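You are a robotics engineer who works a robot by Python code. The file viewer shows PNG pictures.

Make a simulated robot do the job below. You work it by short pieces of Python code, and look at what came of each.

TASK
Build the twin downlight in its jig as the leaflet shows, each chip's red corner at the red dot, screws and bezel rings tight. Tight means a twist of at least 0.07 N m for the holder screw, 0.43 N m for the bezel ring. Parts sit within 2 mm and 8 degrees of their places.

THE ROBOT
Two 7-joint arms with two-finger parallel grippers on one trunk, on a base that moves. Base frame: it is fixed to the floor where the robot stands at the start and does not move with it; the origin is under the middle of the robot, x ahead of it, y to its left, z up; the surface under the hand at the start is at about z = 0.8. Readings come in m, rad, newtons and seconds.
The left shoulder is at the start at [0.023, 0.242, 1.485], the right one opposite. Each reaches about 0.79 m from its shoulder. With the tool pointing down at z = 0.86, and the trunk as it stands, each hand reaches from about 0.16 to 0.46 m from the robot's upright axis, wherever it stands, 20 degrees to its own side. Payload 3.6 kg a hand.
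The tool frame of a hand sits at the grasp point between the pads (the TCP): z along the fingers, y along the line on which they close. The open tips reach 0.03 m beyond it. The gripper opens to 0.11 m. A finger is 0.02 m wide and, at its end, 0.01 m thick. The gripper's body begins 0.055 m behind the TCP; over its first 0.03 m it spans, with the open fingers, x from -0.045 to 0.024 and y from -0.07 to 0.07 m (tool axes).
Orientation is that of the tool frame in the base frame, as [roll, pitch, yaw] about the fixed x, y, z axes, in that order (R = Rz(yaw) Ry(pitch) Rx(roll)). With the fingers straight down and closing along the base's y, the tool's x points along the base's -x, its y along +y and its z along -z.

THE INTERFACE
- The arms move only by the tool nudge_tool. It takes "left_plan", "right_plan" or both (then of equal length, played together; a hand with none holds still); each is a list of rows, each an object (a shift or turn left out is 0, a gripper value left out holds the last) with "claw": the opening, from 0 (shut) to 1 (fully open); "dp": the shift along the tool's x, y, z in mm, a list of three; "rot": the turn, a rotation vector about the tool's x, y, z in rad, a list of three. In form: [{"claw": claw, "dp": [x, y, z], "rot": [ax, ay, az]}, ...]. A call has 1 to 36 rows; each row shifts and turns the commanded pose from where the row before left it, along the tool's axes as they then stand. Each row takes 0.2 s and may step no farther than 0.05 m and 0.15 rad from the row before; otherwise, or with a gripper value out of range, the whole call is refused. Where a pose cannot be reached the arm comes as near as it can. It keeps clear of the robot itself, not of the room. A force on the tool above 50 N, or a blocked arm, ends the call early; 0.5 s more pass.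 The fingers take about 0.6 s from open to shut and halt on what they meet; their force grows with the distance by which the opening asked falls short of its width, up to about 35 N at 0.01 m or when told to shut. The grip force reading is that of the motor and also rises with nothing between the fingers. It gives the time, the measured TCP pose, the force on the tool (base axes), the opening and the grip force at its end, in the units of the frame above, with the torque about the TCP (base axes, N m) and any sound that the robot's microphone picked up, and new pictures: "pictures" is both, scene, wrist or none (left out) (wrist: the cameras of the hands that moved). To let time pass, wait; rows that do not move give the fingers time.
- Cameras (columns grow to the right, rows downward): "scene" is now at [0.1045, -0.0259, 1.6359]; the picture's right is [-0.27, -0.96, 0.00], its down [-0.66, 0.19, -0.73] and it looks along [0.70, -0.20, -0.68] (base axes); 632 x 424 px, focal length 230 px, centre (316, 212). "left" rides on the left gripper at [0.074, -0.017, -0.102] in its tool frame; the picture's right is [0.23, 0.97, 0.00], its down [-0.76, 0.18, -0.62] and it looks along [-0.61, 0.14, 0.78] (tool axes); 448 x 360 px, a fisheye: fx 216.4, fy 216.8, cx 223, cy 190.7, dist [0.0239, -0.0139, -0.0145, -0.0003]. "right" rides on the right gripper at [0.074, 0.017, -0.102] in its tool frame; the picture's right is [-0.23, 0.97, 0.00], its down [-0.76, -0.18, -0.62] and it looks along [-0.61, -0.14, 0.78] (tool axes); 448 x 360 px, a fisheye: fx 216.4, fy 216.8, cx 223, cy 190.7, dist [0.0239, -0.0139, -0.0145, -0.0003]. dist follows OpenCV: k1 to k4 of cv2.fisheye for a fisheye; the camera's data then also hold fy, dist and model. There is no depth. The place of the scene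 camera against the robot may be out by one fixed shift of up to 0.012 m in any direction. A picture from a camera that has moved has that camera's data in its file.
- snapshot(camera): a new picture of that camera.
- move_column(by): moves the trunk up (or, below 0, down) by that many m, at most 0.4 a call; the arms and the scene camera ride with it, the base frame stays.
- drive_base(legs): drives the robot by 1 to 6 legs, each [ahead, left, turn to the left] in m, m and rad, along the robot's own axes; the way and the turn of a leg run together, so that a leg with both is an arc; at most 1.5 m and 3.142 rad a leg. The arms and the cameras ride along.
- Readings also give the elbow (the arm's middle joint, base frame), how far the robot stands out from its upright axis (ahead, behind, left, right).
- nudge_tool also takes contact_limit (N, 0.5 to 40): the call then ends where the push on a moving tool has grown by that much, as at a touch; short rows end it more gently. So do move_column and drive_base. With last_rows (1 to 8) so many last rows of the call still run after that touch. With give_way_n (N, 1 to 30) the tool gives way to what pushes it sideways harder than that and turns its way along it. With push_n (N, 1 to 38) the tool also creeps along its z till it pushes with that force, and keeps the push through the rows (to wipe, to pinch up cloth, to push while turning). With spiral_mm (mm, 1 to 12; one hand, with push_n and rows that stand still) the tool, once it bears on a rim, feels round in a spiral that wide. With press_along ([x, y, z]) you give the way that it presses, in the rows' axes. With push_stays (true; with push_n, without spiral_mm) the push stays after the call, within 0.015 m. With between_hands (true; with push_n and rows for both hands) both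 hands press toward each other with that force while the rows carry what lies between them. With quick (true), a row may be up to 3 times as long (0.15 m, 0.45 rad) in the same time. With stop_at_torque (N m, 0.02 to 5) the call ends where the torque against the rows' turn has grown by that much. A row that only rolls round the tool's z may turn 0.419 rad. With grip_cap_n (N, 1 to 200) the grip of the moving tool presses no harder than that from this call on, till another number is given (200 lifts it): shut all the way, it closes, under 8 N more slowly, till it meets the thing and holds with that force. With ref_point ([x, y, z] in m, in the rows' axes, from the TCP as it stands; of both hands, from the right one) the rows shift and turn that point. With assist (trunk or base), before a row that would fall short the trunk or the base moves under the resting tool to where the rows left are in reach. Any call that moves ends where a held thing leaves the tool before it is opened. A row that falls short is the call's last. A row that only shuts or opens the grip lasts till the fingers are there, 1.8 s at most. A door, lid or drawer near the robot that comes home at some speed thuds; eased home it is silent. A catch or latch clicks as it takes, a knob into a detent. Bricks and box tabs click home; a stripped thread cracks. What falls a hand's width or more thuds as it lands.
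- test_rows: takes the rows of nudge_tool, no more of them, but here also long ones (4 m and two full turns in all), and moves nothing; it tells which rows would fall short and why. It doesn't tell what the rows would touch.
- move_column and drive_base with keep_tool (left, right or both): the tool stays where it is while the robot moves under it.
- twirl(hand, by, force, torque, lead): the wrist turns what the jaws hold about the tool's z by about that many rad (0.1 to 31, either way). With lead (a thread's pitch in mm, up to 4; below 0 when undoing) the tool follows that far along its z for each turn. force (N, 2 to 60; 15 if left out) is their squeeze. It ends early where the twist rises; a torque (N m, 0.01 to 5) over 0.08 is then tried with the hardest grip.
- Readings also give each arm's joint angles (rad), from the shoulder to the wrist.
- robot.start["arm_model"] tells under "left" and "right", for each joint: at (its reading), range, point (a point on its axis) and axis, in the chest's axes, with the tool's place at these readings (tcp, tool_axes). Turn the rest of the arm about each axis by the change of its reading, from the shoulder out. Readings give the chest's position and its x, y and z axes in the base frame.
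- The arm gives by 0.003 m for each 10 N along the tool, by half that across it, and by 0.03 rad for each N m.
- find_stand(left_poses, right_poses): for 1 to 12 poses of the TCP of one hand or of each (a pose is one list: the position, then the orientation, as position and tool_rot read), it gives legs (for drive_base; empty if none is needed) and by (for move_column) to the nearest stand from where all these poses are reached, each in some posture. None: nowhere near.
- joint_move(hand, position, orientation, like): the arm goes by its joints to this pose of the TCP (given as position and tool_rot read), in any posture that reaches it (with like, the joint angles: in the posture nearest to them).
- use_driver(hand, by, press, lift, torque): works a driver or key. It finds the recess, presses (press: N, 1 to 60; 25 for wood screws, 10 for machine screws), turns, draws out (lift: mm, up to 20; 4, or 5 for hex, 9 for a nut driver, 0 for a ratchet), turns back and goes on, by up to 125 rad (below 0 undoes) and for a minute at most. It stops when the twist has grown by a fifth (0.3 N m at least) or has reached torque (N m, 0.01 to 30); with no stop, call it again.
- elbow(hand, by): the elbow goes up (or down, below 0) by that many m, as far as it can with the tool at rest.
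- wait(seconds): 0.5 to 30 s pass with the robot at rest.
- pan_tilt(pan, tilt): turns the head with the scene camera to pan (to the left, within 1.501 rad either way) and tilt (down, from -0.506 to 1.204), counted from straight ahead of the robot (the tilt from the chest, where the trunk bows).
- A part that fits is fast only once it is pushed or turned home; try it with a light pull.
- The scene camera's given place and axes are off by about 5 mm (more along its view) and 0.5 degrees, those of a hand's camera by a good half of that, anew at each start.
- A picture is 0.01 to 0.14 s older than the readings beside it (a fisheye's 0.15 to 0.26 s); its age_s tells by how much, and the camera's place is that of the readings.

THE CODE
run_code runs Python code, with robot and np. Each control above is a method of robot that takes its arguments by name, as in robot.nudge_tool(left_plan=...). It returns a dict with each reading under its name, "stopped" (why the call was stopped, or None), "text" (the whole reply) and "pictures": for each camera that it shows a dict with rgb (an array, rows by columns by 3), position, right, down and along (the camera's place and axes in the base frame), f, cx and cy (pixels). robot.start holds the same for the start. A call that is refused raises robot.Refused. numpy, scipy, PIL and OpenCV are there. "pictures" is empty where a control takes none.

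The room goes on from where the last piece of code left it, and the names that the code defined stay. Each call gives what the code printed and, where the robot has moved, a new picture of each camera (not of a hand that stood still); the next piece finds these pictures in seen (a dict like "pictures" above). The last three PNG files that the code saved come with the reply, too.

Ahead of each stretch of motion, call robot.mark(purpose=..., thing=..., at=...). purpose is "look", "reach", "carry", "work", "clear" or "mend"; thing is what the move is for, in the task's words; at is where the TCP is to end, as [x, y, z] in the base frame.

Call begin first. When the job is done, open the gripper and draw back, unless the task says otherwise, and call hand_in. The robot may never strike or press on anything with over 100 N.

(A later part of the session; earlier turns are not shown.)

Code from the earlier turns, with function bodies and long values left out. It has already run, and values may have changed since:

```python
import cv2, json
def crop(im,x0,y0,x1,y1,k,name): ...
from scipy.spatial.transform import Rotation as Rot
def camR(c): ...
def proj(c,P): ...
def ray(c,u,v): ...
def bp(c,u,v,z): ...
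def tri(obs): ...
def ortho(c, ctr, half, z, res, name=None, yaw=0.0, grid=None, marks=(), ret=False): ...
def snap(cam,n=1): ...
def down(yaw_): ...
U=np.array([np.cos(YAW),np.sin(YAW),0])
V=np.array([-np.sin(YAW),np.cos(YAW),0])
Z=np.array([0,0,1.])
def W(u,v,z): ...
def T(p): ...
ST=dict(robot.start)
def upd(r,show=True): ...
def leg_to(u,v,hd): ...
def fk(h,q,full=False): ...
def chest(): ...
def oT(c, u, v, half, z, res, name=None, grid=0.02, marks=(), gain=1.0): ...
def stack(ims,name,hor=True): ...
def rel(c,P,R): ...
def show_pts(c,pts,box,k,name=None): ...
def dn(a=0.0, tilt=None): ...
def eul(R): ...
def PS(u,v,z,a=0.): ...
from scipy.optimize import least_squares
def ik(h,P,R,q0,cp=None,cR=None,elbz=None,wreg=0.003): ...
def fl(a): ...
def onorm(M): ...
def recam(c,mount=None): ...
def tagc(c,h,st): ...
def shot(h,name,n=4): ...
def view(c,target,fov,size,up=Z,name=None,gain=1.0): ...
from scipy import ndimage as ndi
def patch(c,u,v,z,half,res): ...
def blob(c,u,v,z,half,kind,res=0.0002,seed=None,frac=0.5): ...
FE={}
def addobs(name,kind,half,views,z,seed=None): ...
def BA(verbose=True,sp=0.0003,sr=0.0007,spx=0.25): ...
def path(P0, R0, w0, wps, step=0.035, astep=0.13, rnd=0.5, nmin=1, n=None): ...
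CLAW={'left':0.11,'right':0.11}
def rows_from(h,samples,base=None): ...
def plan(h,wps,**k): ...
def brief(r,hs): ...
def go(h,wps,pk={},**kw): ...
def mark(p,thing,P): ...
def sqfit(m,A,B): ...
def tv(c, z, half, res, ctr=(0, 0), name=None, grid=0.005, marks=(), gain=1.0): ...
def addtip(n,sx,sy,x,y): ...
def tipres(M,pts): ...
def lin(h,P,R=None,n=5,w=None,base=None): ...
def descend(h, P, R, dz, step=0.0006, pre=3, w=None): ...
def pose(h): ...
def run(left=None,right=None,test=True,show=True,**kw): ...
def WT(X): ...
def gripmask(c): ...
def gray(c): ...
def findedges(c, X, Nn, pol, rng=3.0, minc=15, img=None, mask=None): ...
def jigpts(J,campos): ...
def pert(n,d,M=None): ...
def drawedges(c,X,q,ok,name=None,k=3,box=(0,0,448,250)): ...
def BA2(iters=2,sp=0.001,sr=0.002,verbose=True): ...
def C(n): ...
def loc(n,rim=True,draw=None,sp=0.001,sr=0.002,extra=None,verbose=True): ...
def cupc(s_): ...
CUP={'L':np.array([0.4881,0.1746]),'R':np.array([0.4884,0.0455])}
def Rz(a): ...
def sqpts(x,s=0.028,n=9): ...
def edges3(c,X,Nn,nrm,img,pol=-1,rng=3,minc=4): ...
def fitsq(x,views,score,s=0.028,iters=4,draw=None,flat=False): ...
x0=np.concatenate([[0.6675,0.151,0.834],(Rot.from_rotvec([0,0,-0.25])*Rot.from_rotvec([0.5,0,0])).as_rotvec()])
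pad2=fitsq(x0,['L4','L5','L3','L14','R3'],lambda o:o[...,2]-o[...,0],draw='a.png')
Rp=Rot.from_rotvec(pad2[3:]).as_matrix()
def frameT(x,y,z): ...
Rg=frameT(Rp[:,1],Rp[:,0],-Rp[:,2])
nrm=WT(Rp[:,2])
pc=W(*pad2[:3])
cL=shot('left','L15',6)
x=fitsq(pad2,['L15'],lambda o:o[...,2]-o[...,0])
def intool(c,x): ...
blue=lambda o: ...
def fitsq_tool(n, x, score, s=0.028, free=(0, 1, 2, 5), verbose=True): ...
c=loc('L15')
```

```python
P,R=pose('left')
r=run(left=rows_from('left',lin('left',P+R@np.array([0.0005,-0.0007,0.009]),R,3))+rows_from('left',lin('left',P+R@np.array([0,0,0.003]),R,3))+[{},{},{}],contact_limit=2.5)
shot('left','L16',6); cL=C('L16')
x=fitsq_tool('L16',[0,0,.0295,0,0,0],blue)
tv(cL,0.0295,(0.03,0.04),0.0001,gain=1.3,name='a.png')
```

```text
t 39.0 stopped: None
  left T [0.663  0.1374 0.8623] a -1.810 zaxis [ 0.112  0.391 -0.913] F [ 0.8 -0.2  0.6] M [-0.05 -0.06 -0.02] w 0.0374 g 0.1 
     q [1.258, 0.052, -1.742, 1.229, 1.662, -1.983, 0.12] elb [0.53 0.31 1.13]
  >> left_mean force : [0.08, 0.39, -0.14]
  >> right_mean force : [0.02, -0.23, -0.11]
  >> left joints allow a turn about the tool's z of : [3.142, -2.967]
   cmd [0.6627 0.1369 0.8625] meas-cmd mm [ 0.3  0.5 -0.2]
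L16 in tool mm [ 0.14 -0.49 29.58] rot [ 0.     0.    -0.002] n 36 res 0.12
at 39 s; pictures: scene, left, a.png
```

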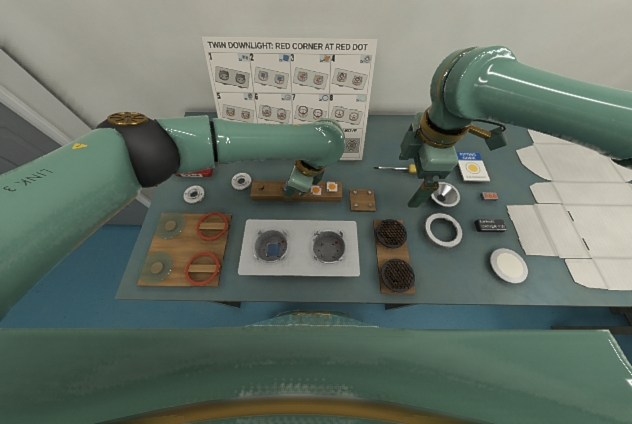

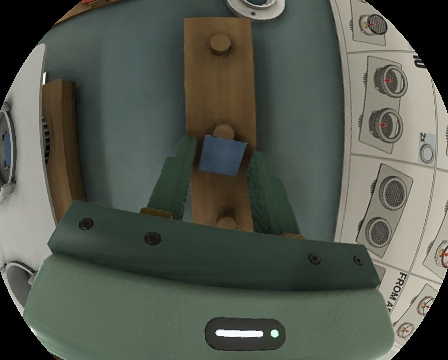

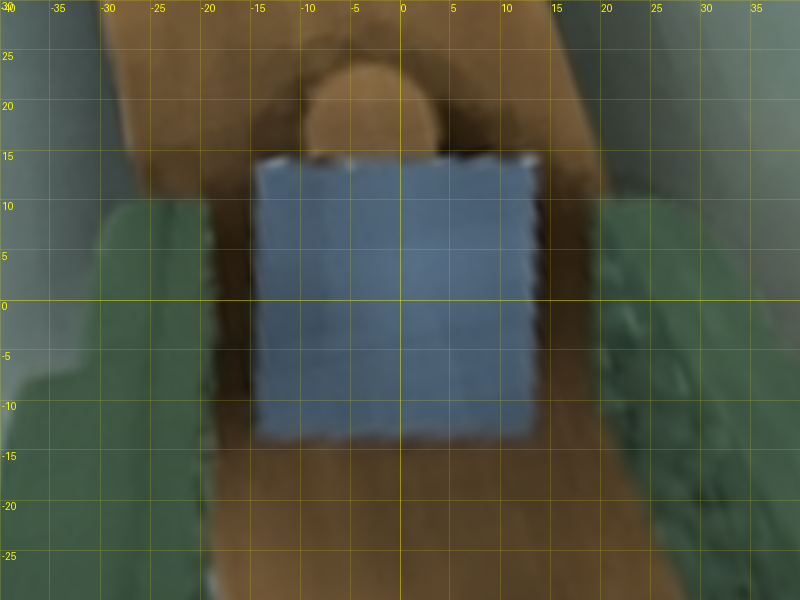

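```python
r=run(left=[{'claw':0.0},{}],grip_cap_n=8,test=False)
assert 0.026<r['left_gripper_width']<0.029
P,R=pose('left'); u,v=CUP['R']
mark('carry','thermal pad 2',W(u,v,0.876))
Rs=dn(-np.pi/2+0.005)
rows=plan('left',[(P+nrm*0.01+Z*0.025,None),(W(0.60,0.10,0.945),Rot.from_rotvec(0.6*Rot.from_matrix(Rs@R.T).as_rotvec()).as_matrix()@R),(W(u,v,0.945),Rs),(W(u-0.0002,v+0.0006,0.89),None)],step=0.03)
rows+=rows_from('left',lin('left',W(u-0.0002,v+0.0006,0.881),Rs,3,base=(W(u-0.0002,v+0.0006,0.89),Rs)),base=(W(u-0.0002,v+0.0006,0.89),Rs))+[{},{}]
r=run(left=rows)
shot('left','L17',8); cL=loc('L17',draw='b.png')
x=fitsq_tool('L17',[0,0,.0296,0,0,0],blue,free=(0,1,5))
print('pad at',T(cL['P']+cL['R']@x[:3]),CUP['R'])
mk=[(u+a,v+b) for a in(-.014,.014) for b in (-.014,.014)]
stack([tv(cL,0.0296,(0.03,0.03),0.0001,gain=1.6),oT(cL,u,v,0.03,0.8435,0.0001,grid=0.01,gain=2.5,marks=mk)],'a.png')
```

```text
t 40.4 stopped: None
  left T [0.6628 0.1378 0.8621] a -1.810 zaxis [ 0.11   0.392 -0.913] F [-0.8 -1.   0.2] M [0.01 0.   0.  ] w 0.0275 g 7.6 
     q [1.257, 0.052, -1.742, 1.227, 1.662, -1.983, 0.119] elb [0.53 0.31 1.13]
  >> left_mean force : [-0.34, 0.26, 0.52]
  >> right_mean force : [0.04, -0.04, -0.17]
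  >> left joints allow a turn about the tool's z of : [3.142, -2.967]
   cmd [0.6627 0.1369 0.8625] meas-cmd mm [ 0.1  0.9 -0.4]
t 43.8 stopped: None
  left T [0.4879 0.0469 0.8825] a -1.571 zaxis [ 0.006 -0.003 -1.   ] F [-0.2 -0.8  1. ] M [-0.   -0.03 -0.02] w 0.0275 g 7.8 
     q [1.185, 0.117, -1.747, 1.838, 1.607, -1.796, 0.763] elb [0.52 0.33 1.11]
  >> left_mean force : [0.25, -0.14, -0.26]
  >> right_mean force : [-0.28, 0.29, -0.05]
  >> left joints allow a turn about the tool's z of : [3.665, -2.094]
   cmd [0.4882 0.0461 0.881 ] meas-cmd mm [-0.3  0.8  1.5]
L17 true TCP [0.4875 0.0463 0.8828] +- [0.09 0.06 0.09] corr [-0.4 -0.6  0.3  0.8 -0.7  0.9] zaxis [ 0.0063 -0.0022 -1.    ] a -1.5697 n 77 res 0.08
L17 in tool mm [-1.22 -5.36 29.6 ] rot [0.    0.    0.003] n 14 res 0.07
pad at [0.48237267 0.04502691 0.85313275] [0.4884 0.0455]
at 44 s; pictures: scene, left, b.png, a.png
```

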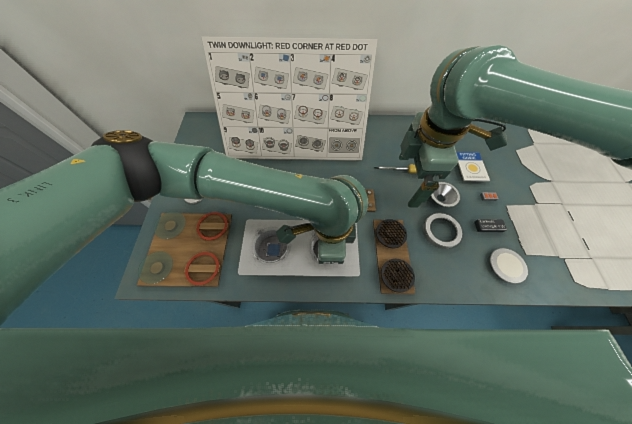

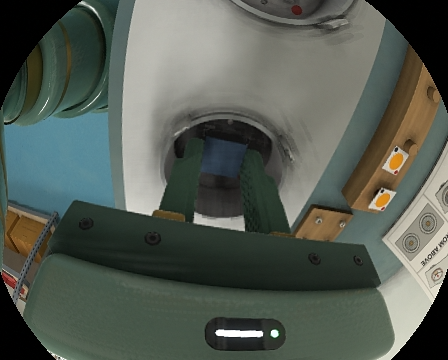

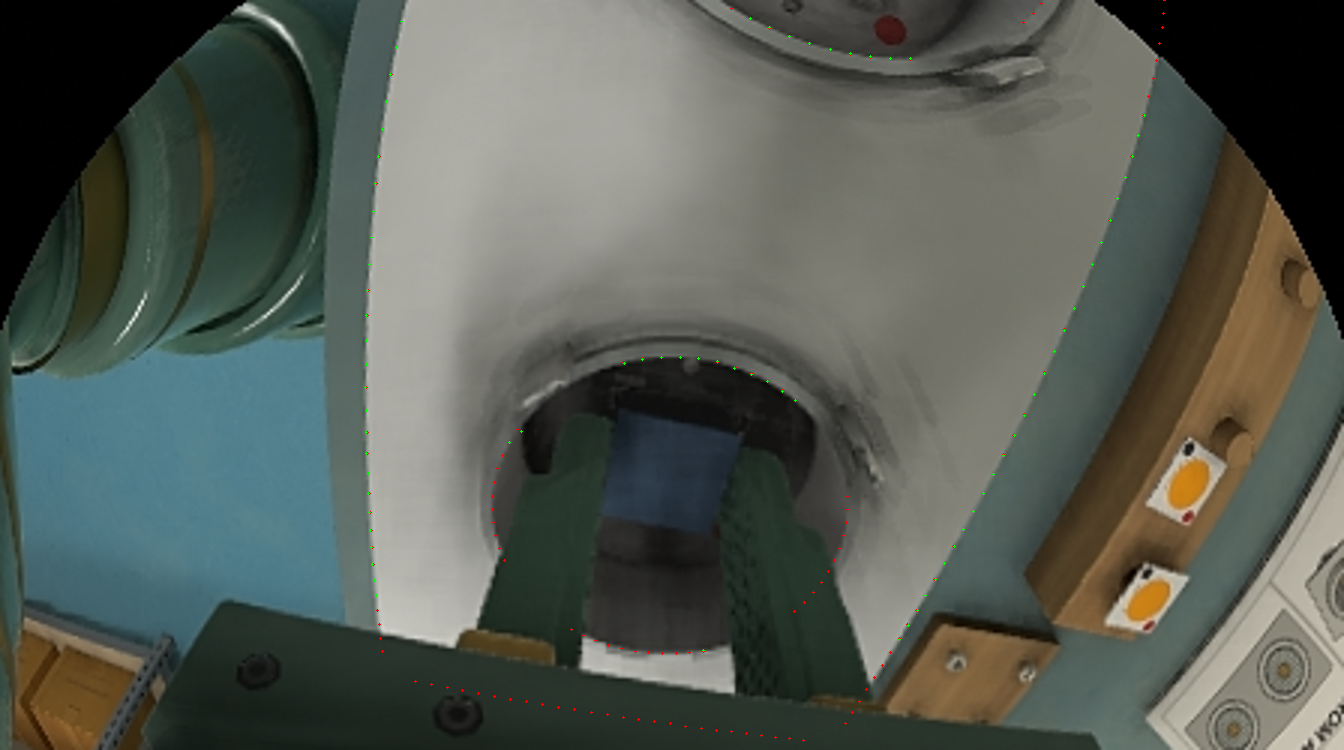

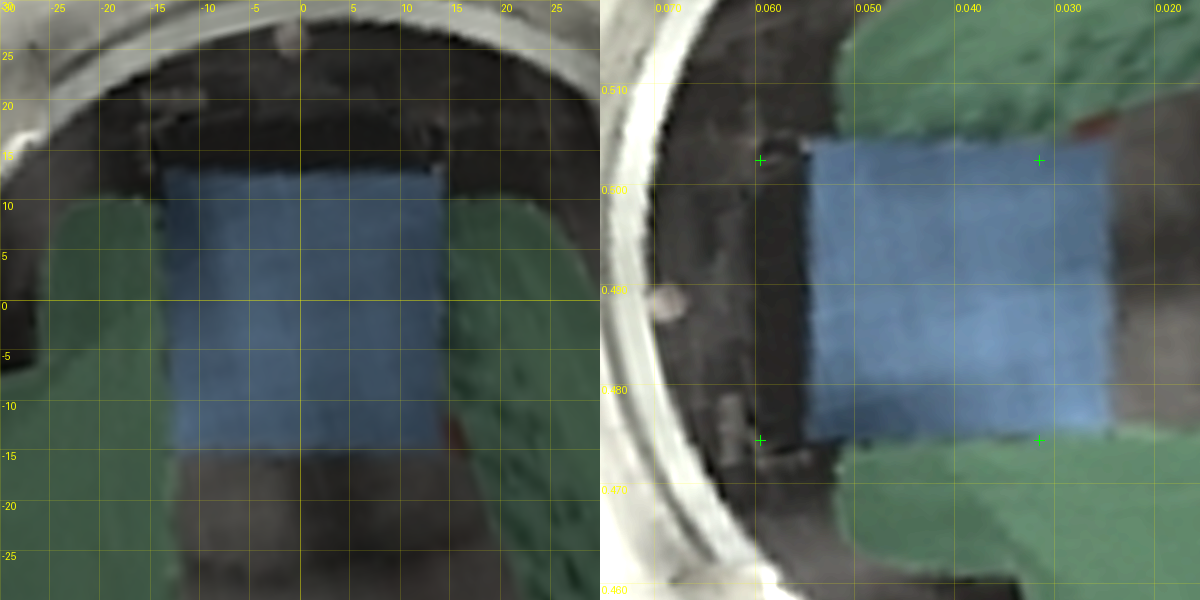

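```python
P,R=pose('left'); pin=np.array([-0.0011,0.0002,0.0296])
r=run(left=descend('left',P+W(0.0005,0.0004,-0.004),R,0.004,step=0.0005,pre=4),contact_limit=1.8)
shot('left','L18',8); cL=loc('L18')
print('pad at',T(cL['P']+cL['R']@pin),CUP['R'])
stack([tv(cL,0.0296,(0.03,0.03),0.0001,gain=1.6),oT(cL,u,v,0.03,0.8445,0.0001,grid=0.01,gain=2.5,marks=mk)],'a.png')
```

```text
t 46.6 stopped: stopped in row 12 (left hand): the force on the tool changed by as much as was asked; the commanded pose now lies on the row's line, as far along as the tool got
  left T [0.4879 0.0461 0.8759] a -1.573 zaxis [ 0.004 -0.001 -1.   ] F [-0.8  0.3  1.6] M [0.02 0.03 0.03] w 0.0275 g 7.5 
     q [1.161, 0.119, -1.74, 1.827, 1.588, -1.801, 0.752] elb [0.51 0.33 1.1 ]
  >> left joints allow a turn about the tool's z of : [3.665, -2.269]
  >> stopped in row 12 (left hand) : the force on the tool changed by as much as was asked; the commanded pose now lies on the row's line, as far along as the tool got
   cmd [0.4887 0.0465 0.8759] meas-cmd mm [-0.8 -0.4  0. ]
L18 true TCP [0.4877 0.0465 0.8761] +- [0.09 0.05 0.09] corr [-0.2  0.4  0.2 -0.1 -0.7  2.7] zaxis [ 0.0042 -0.0011 -1.    ] a -1.5699 n 71 res 0.09
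pad at [0.48804546 0.04538288 0.84651433] [0.4884 0.0455]
at 47 s; pictures: scene, left, a.png
```

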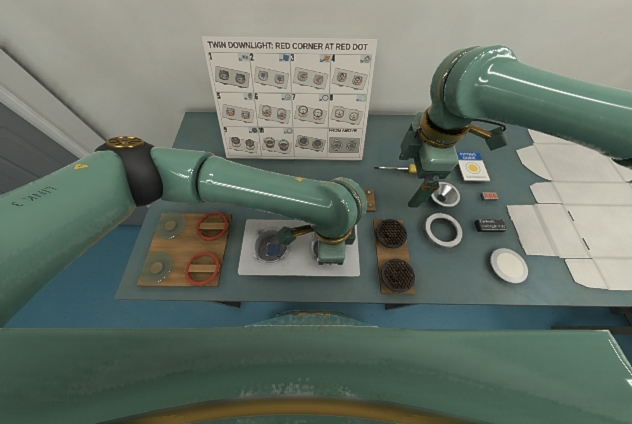

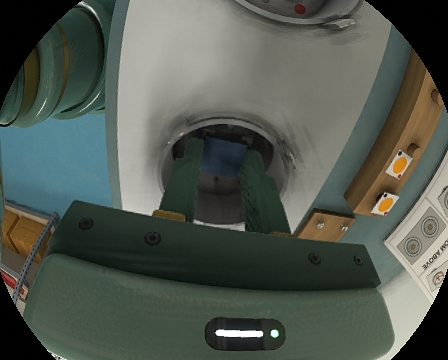

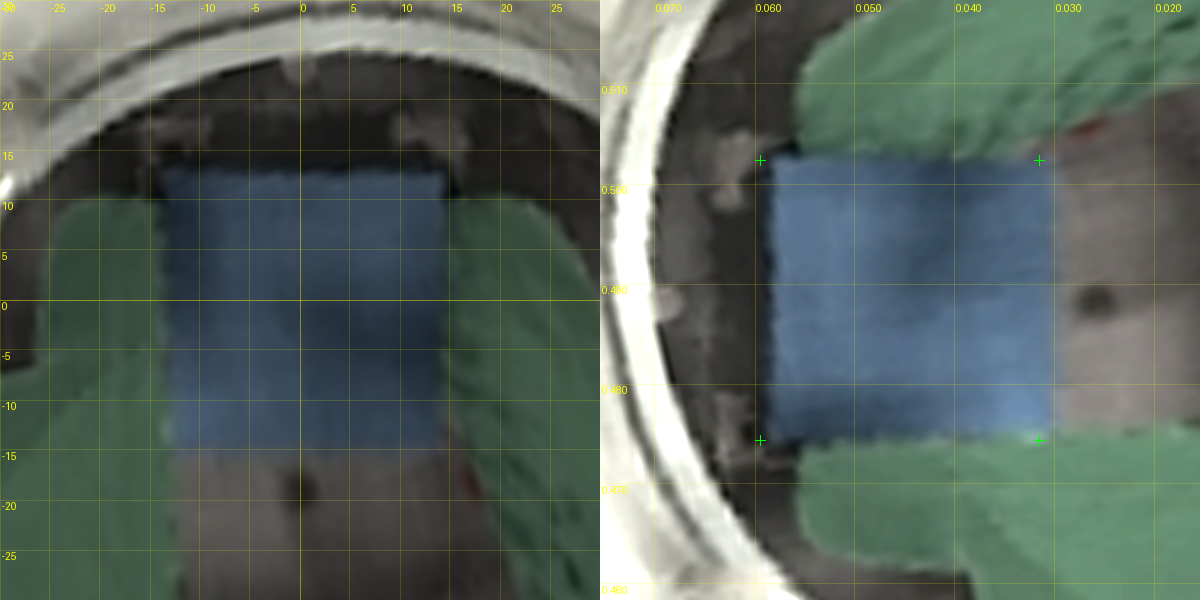

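```python
P,R=pose('left')
mark('clear','thermal pad 2',P+Z*0.065)
r=run(left=[{'claw':0.033/0.11},{}]+plan('left',[(P+Z*0.065,None)],step=0.025))
shot('left','L19',8); cL=loc('L19')
I1=oT(cL,u,v,0.03,0.8425,0.0001,grid=0.01,gain=2.0,marks=mk)
stack([I1]+[oT(C(n),0.665,0.055,(0.03,0.045),0.8296,0.0001,grid=0.01) for n in ('L19',)],'a.png')
stack([stack([oT(C(n),0.7058,0.2964,0.04,0.8054,0.00016,grid=0.01) for n in ns],None) for ns in (('L4','L5','L6'),('L1','L8','L14'))],'b.png',False)
```

```text
t 48.4 stopped: None
  left T [0.4866 0.0462 0.9395] a -1.573 zaxis [ 0.004 -0.003 -1.   ] F [0.1 0.1 0.7] M [ 0.   -0.01  0.01] w 0.0324 g 0.1 
     q [1.316, 0.113, -1.702, 1.944, 1.78, -1.868, 0.869] elb [0.54 0.33 1.15]
  >> left joints allow a turn about the tool's z of : [4.014, -2.094]
   cmd [0.4887 0.0465 0.9409] meas-cmd mm [-2.1 -0.3 -1.4]
L19 true TCP [0.4865 0.0461 0.9363] +- [0.15 0.11 0.1 ] corr [-0.  -0.1 -3.2 -1.3 -1.7  2.7] zaxis [ 0.0053 -0.0043 -1.    ] a -1.5699 n 122 res 0.14
at 48 s; pictures: scene, left, a.png, b.png
```

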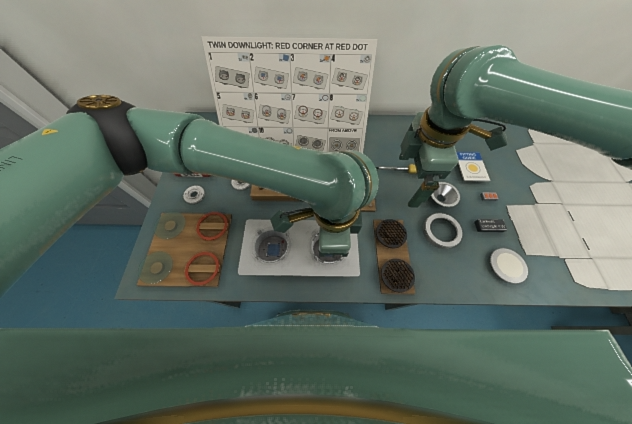

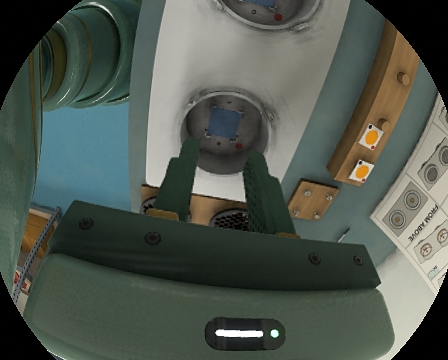

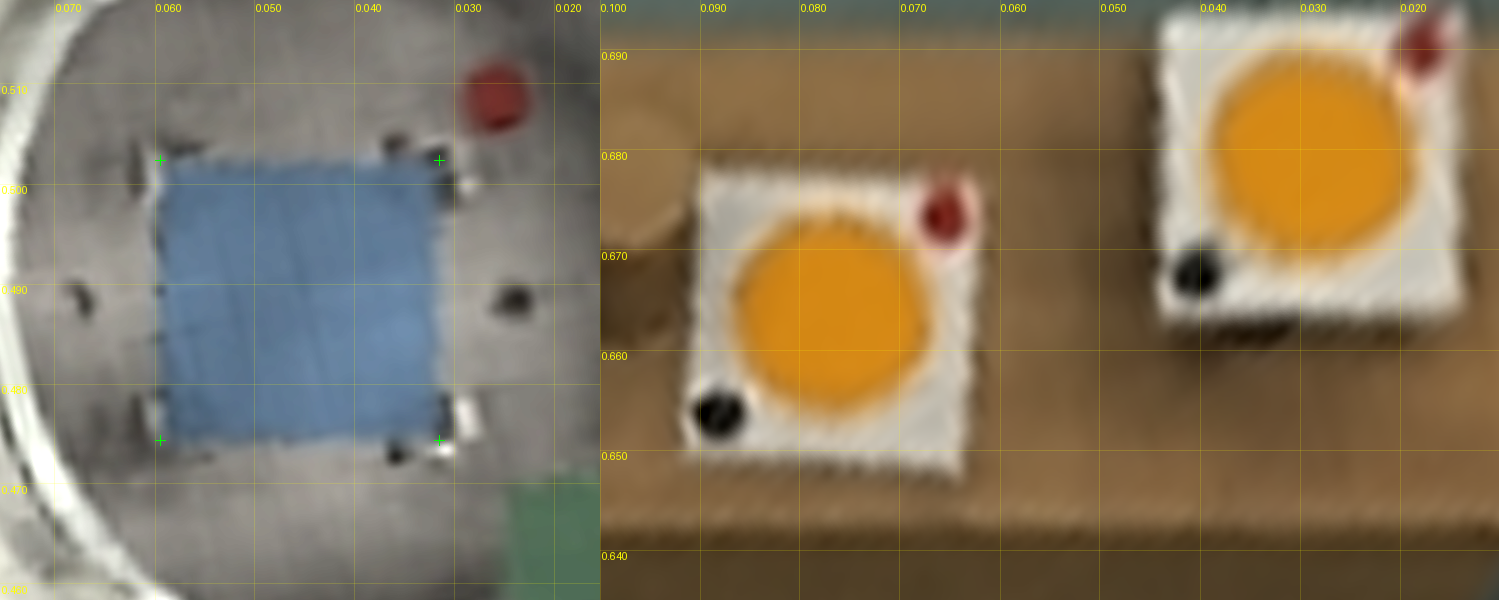

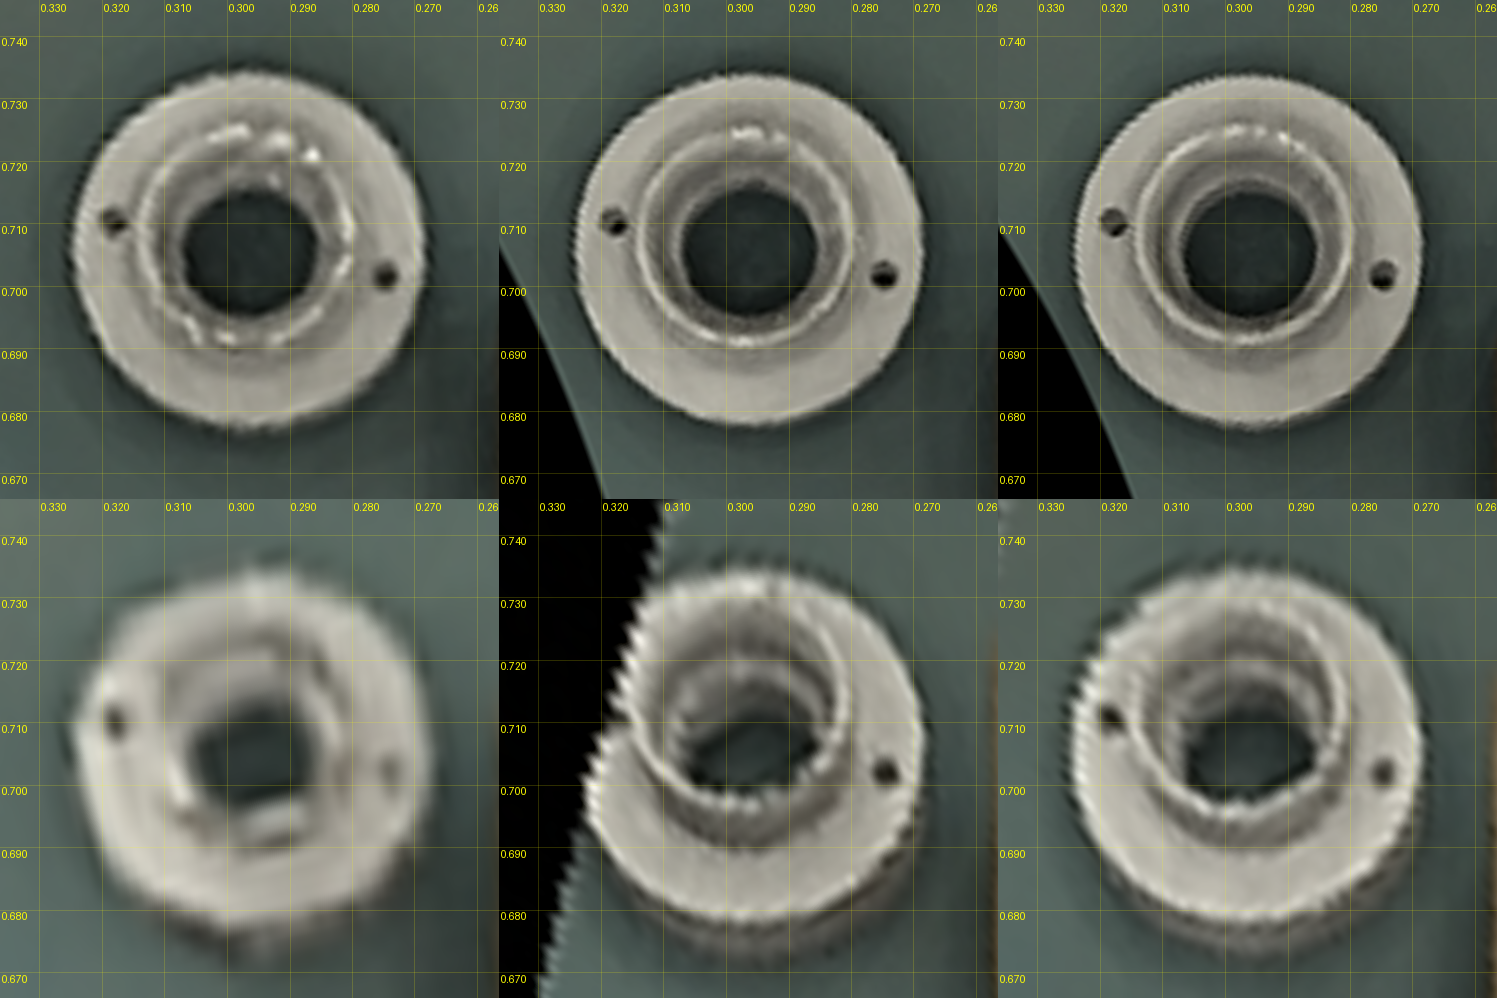

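```python
white=lambda o:o[...,2]
def show_sq(x): return np.round(x[:3],4),round(float(Rot.from_rotvec(x[3:]).as_euler('xyz')[2]),3)
ch1=fitsq([0.6627,0.0764,0.8296,0,0,-0.05],['L3','L4','L17','L18','R3'],white,flat=True)
ch2=fitsq([0.668,0.033,0.840,0,0,0.02],['L3','L17','L18','R3','R4'],white,flat=True)
H2=np.array([0.7058,0.2964,0.8054]); aH2=np.arctan2(-(0.7102-0.7014),(0.318-0.2748)); print(aH2)
Rc1=dn(np.pi/2+ch1[5]); RH=dn(-np.pi/2+aH2)
mark('reach','chip 1',W(ch1[0],ch1[1],0.859))
pl=path(*pose('left'),CLAW['left'],[(W(0.56,0.17,0.955),None,0.04),(W(H2[0]-0.01,H2[1],0.93),RH,0.044),(W(H2[0],H2[1],0.885),RH,0.044)],n=14)
pr=path(*pose('right'),CLAW['right'],[(W(0.64,-0.04,0.97),None,0.06),(W(ch1[0],ch1[1],0.92),Rc1,0.038),(W(ch1[0],ch1[1],0.875),Rc1,0.038)],n=14)
r=run(left=rows_from('left',pl)+[{},{}],right=rows_from('right',pr)+[{},{}])
shot('right','R5',6); shot('left','L20',6)
x=fitsq_tool('R5',[0,0,.045,0,0,0],white)
c=C('R5'); print(c['R'].T@(W(*ch1[:3])-c['P'])*1e3)
stack([tv(c,0.045,(0.03,0.04),0.0001),tv(c,0.03,(0.03,0.04),0.0001)],'a.png')
```

```text
pose [ 0.6627  0.0769  0.8303 -0.     -0.     -0.0647] res 0.288914786172659
pose [ 0.6682  0.0331  0.8397 -0.     -0.0001  0.001 ] res 0.45130604747017655
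-0.2009542636880976
t 52.2 stopped: None
  left T [0.706  0.2969 0.8851] a -1.778 zaxis [ 0.004 -0.004 -1.   ] F [ 0.4 -0.1 -0.7] M [0. 0. 0.] w 0.0435 g 0.0 
     q [1.18, 0.606, -1.407, 1.403, 1.7, -1.66, -0.49] elb [0.49 0.48 1.14]
  right T [0.6618 0.0756 0.8751] a 1.504 zaxis [-0.009 -0.004 -1.   ] F [-0.5  0.2 -0.8] M [ 0.    0.03 -0.01] w 0.0381 g 0.1 
     q [1.175, 0.145, -1.497, 1.293, 1.646, -1.738, 0.201] elb [ 0.53 -0.18  1.12]
  >> left_mean force : [0.12, 0.02, 0.09]
  >> right_mean force : [-0.11, -0.08, 0.19]
  >> left joints allow a turn about the tool's z of : [2.443, -3.491]
  >> right joints allow a turn about the tool's z of : [2.793, -3.142]
   cmd [0.7058 0.2964 0.885 ] meas-cmd mm [0.2 0.5 0.1]
   cmd [0.6627 0.0769 0.875 ] meas-cmd mm [-0.9 -1.3  0.1]
R5 in tool mm [-0.81 -1.88 41.41] rot [ 0.     0.    -0.006] n 36 res 0.21
[-1.59419806 -1.22417752 44.7973227 ]
at 52 s; pictures: scene, right, left, a.png
```

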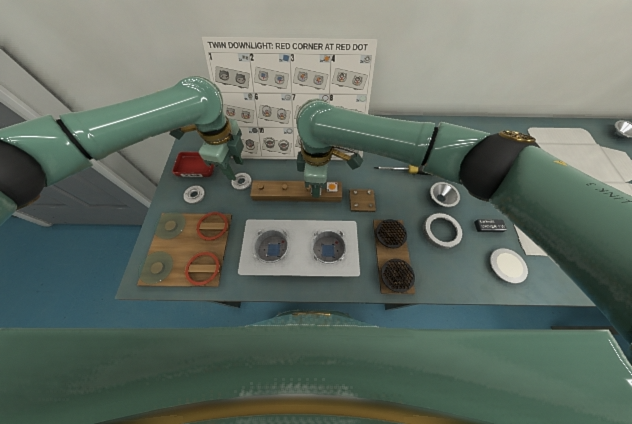

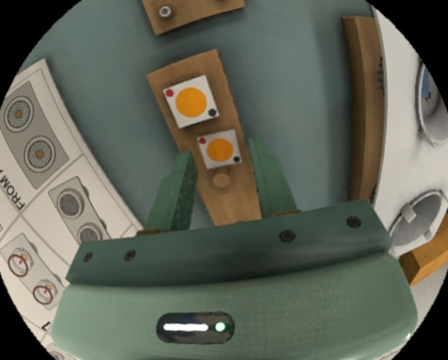

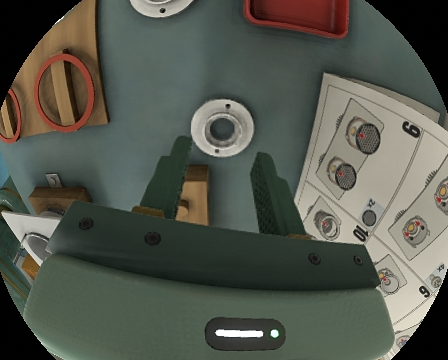

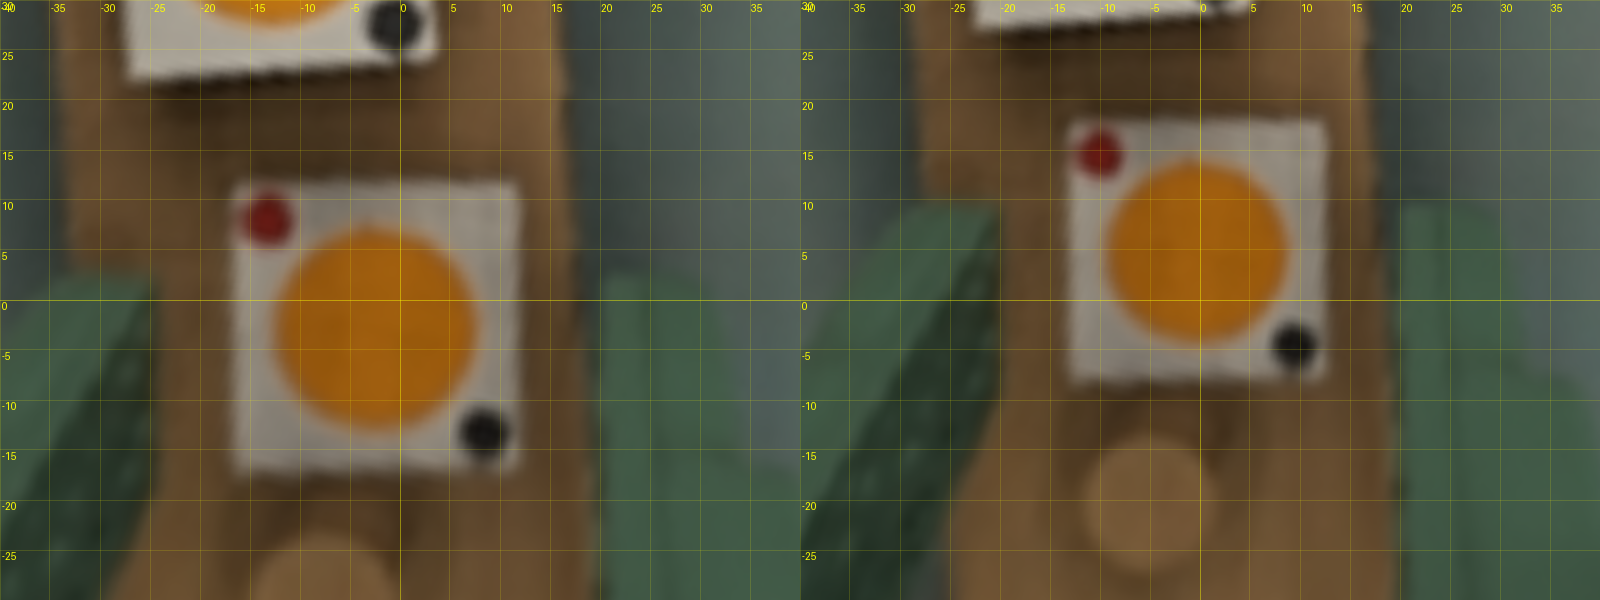

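```python
addtip('R5',1,-1,9.5,-19.8); addtip('R5',1,1,9.6,20.0)
P,R=pose('right')
Rn=Rot.from_rotvec(-0.004*V*-1*-1).as_matrix()@R
print(T(Rn[:,2]))
if (Rn[:,2]@U)<0: Rn=Rot.from_rotvec(0.004*V).as_matrix()@R
print(T(Rn[:,2]))
tgt=P+R@np.array([-0.0018,-0.0018,0.0]); tgt[2]=0.8625
r=run(right=descend('right',tgt,Rn,0.007,step=0.0006,pre=4,w=0.036),contact_limit=1.8)
shot('right','R6',6); c=C('R6'); x=fitsq_tool('R6',[0,0,.03,0,0,0],white,free=(0,1,5))
tv(c,0.03,(0.03,0.04),0.0001,name='a.png')
```

```text
[ 0.00399999  0.         -0.999992  ]
[ 0.00399999  0.         -0.999992  ]
t 55.0 stopped: stopped in row 12 (right hand): the force on the tool changed by as much as was asked; the commanded pose now lies on the row's line, as far along as the tool got
  right T [0.6644 0.0784 0.8611] a 1.504 zaxis [ 0.    -0.003 -1.   ] F [-0.9 -0.3  1. ] M [0.01 0.03 0.04] w 0.0367 g 0.8 
     q [1.15, 0.124, -1.499, 1.243, 1.606, -1.702, 0.164] elb [ 0.53 -0.17  1.11]
  >> right joints allow a turn about the tool's z of : [2.793, -3.142]
  >> stopped in row 12 (right hand) : the force on the tool changed by as much as was asked; the commanded pose now lies on the row's line, as far along as the tool got
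   cmd [0.6646 0.0786 0.8611] meas-cmd mm [-0.2 -0.2  0. ]
R6 in tool mm [ 0.73  0.45 30.  ] rot [ 0.     0.    -0.009] n 36 res 0.47
at 55 s; pictures: scene, right, a.png
```

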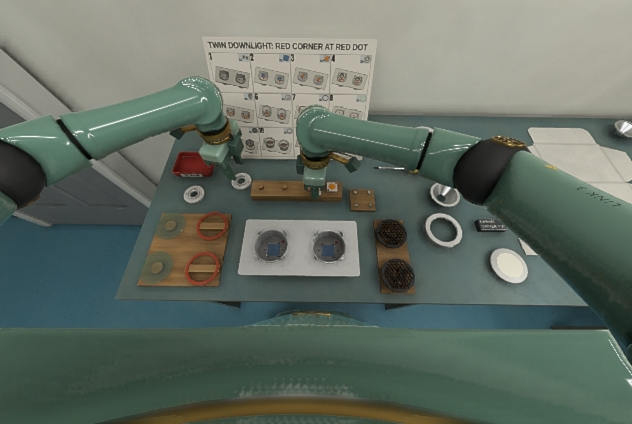

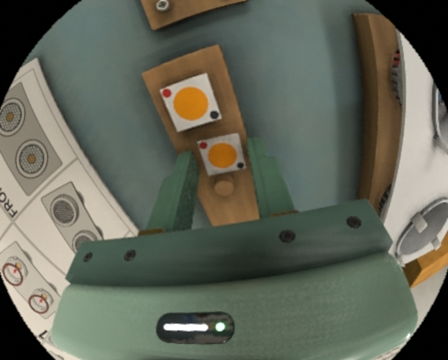

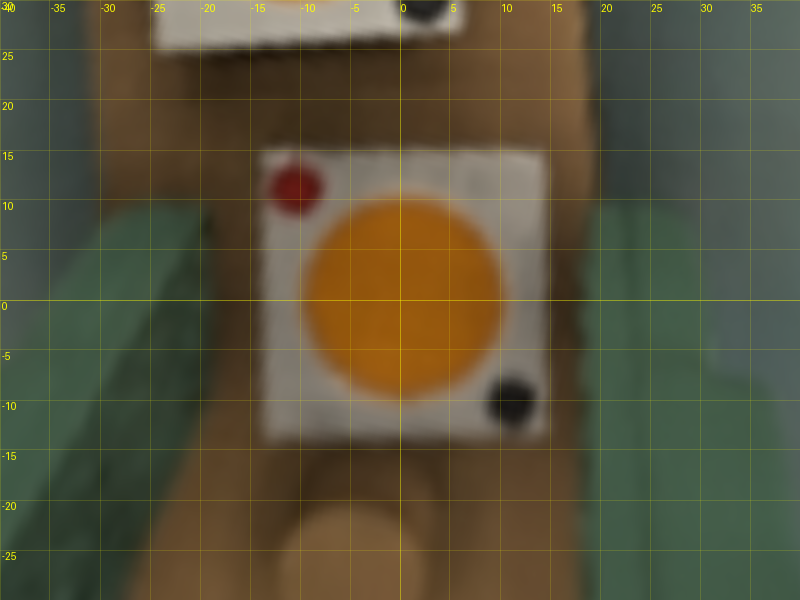

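```python
r=run(right=[{'claw':0.0},{}],grip_cap_n=8,test=False)
assert 0.026<r['right_gripper_width']<0.029
def carry(h,wps,final,R,slow=0.009,n=3,still=2,**pk):
    rows=plan(h,wps+[(final+Z*slow,R)],**pk); b=(final+Z*slow,R)
    return rows+rows_from(h,lin(h,final,R,n,base=b),base=b)+[{} for _ in range(still)]
P,R=pose('right'); u,v=CUP['L']; Rs=dn(np.pi/2+0.004)
mark('carry','chip 1',W(u,v,0.876))
r=run(right=carry('right',[(P+Z*0.035,None),(W(0.60,0.11,0.945),Rs),(W(u,v,0.945),Rs)],W(u,v,0.882),Rs,step=0.03))
shot('right','R7',8); cR=loc('R7',draw='b.png')
mk=[(u+a,v+b) for a in(-.014,.014) for b in (-.014,.014)]
stack([tv(cR,0.0295,(0.03,0.03),0.0001,gain=1.6),oT(cR,u,v,0.03,0.8435,0.0001,grid=0.01,gain=2.5,marks=mk)],'a.png')
```

```text
t 56.2 stopped: None
  right T [0.6646 0.078  0.8611] a 1.506 zaxis [ 0.    -0.005 -1.   ] F [ 0.4 -0.3  2. ] M [ 0.   -0.01  0.  ] w 0.0275 g 9.5 
     q [1.15, 0.126, -1.499, 1.243, 1.606, -1.703, 0.164] elb [ 0.53 -0.17  1.11]
  >> left_mean force : [0.04, -0.08, 0.05]
  >> right_mean force : [-0.3, -0.02, 1.52]
  >> right joints allow a turn about the tool's z of : [2.793, -3.142]
   cmd [0.6646 0.0786 0.8611] meas-cmd mm [-0.  -0.6  0. ]
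t 58.1 stopped: stopped in row 8 (right hand): the held thing left the tool; the commanded pose is now the measured one
  right T [0.5785 0.1225 0.9452] a 1.571 zaxis [ 0.007  0.003 -1.   ] F [ 0.4  0.4 -0.2] M [-0.01  0.04  0.02] w 0.0157 g 0.1 
     q [1.304, 0.115, -1.571, 1.651, 1.812, -1.888, 0.583] elb [ 0.55 -0.17  1.15]
  >> right joints allow a turn about the tool's z of : [2.443, -3.665]
  >> heard : thud
  >> stopped in row 8 (right hand) : the held thing left the tool; the commanded pose is now the measured one
   cmd [0.5782 0.1226 0.9447] meas-cmd mm [ 0.3 -0.2  0.5]
R7 true TCP [0.579  0.1209 0.9443] +- [0.13 0.18 0.26] corr [ 0.5 -1.6 -0.9  1.   0.5 -0.2] zaxis [ 0.0061  0.004  -1.    ] a 1.5704 n 136 res 0.13
at 59 s; pictures: scene, right, b.png, a.png
```

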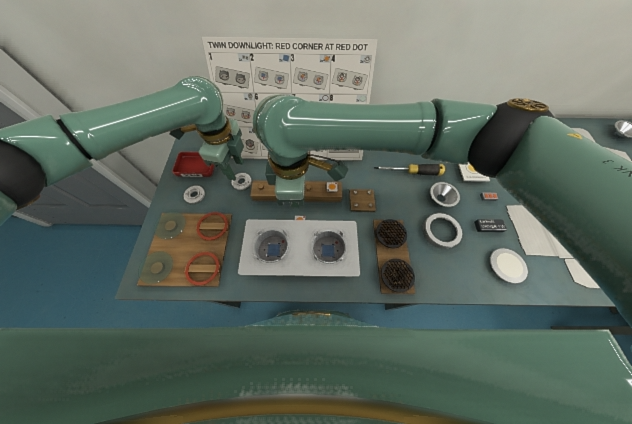

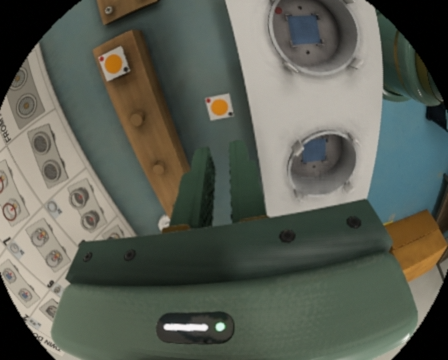

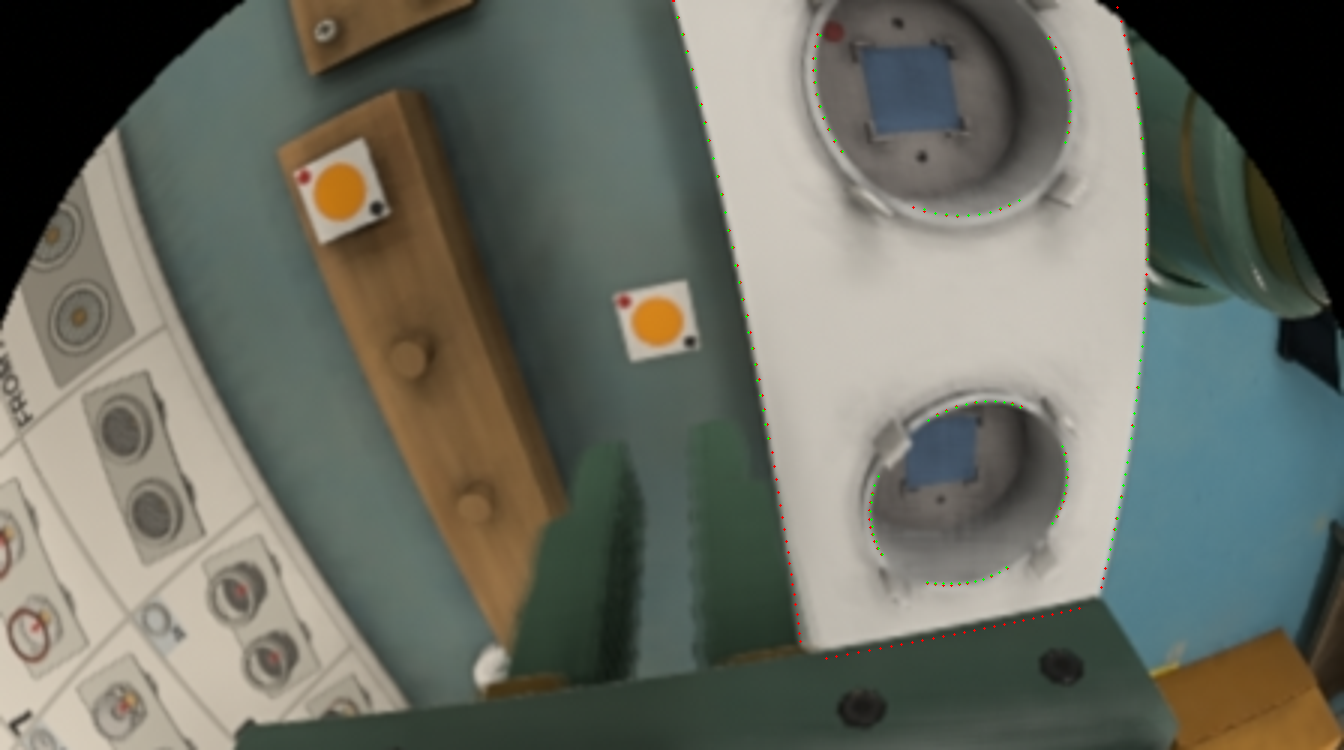

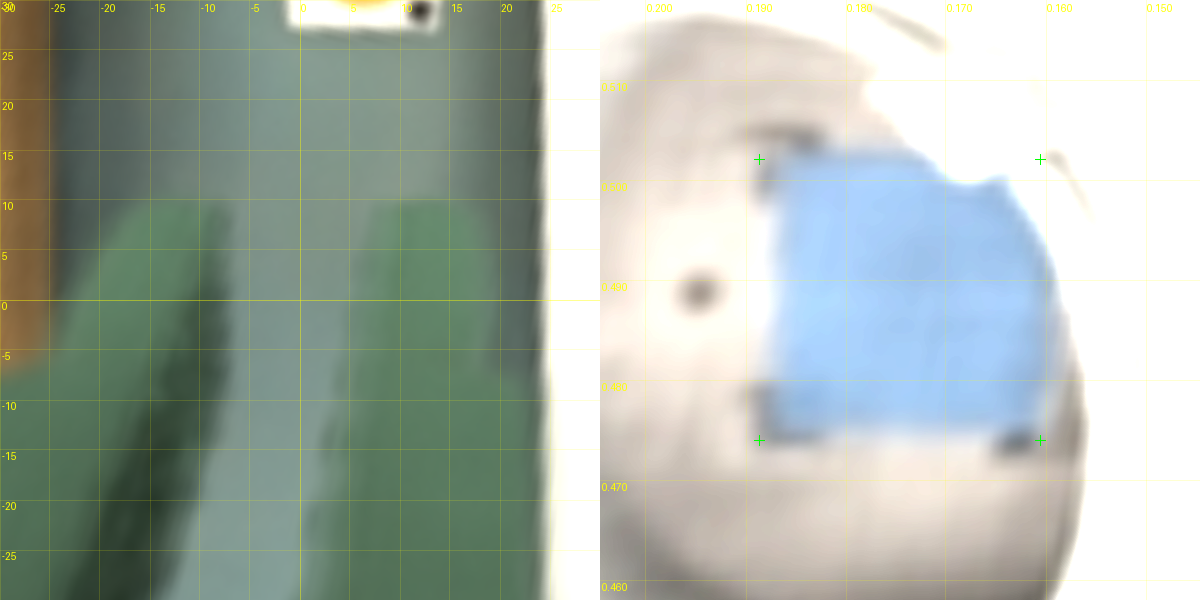

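```python
cR=C('R7'); p=T(bp(cR,219.5,107,0.8015)); print(p)
def fitflat(x,n,score,z,s=0.028):
    c=C(n); im=score(c.get('f32',c['rgb']).astype(np.float32)); y=np.array(x,float)
    mkx=lambda y:np.array([y[0],y[1],z,0,0,y[2]])
    for it in range(4):
        X,Nn=sqpts(mkx(y),s); q,nn,ok=edges3(c,X,Nn,np.array([0,0,1.]),im,rng=4 if it<2 else 2)
        y=least_squares(lambda y:((proj(c,WT(sqpts(mkx(y),s)[0]))-q)*nn).sum(1)[ok],y,x_scale=1e-3).x
    return y
y=fitflat([p[0],p[1],-0.1],'R7',lambda o:o[...,0],0.8015); print(y)
ch1b=y
stack([oT(cR,p[0],p[1],0.05,0.8015,0.00015,grid=0.01)],'a.png')
# jig base and tab heights
stack([stack([oT(C(n),0.488,0.0455,0.06,z,0.00025,grid=0.01) for n in('R7','L1','L19')],None) for z in(0.875,0.889)],'b.png',False)
q,e1,e2,el=ik('right',W(y[0],y[1],0.831),dn(np.pi+y[2]),np.array(ST['right_joint angles'])-[0,0,0,0,0,0,1.5]); print(q,e1,el)
```

```text
[0.58292342 0.11945579 0.8015    ]
[ 0.5836044   0.11891035 -0.02244969]
[ 1.09903737  0.07251187 -1.64402603  1.39545262  1.52561024 -1.6492814  -1.21399107] 3.372885207007131e-05 [ 0.51387182 -0.15331995  1.09086776]
at 59 s; pictures: a.png, b.png
```

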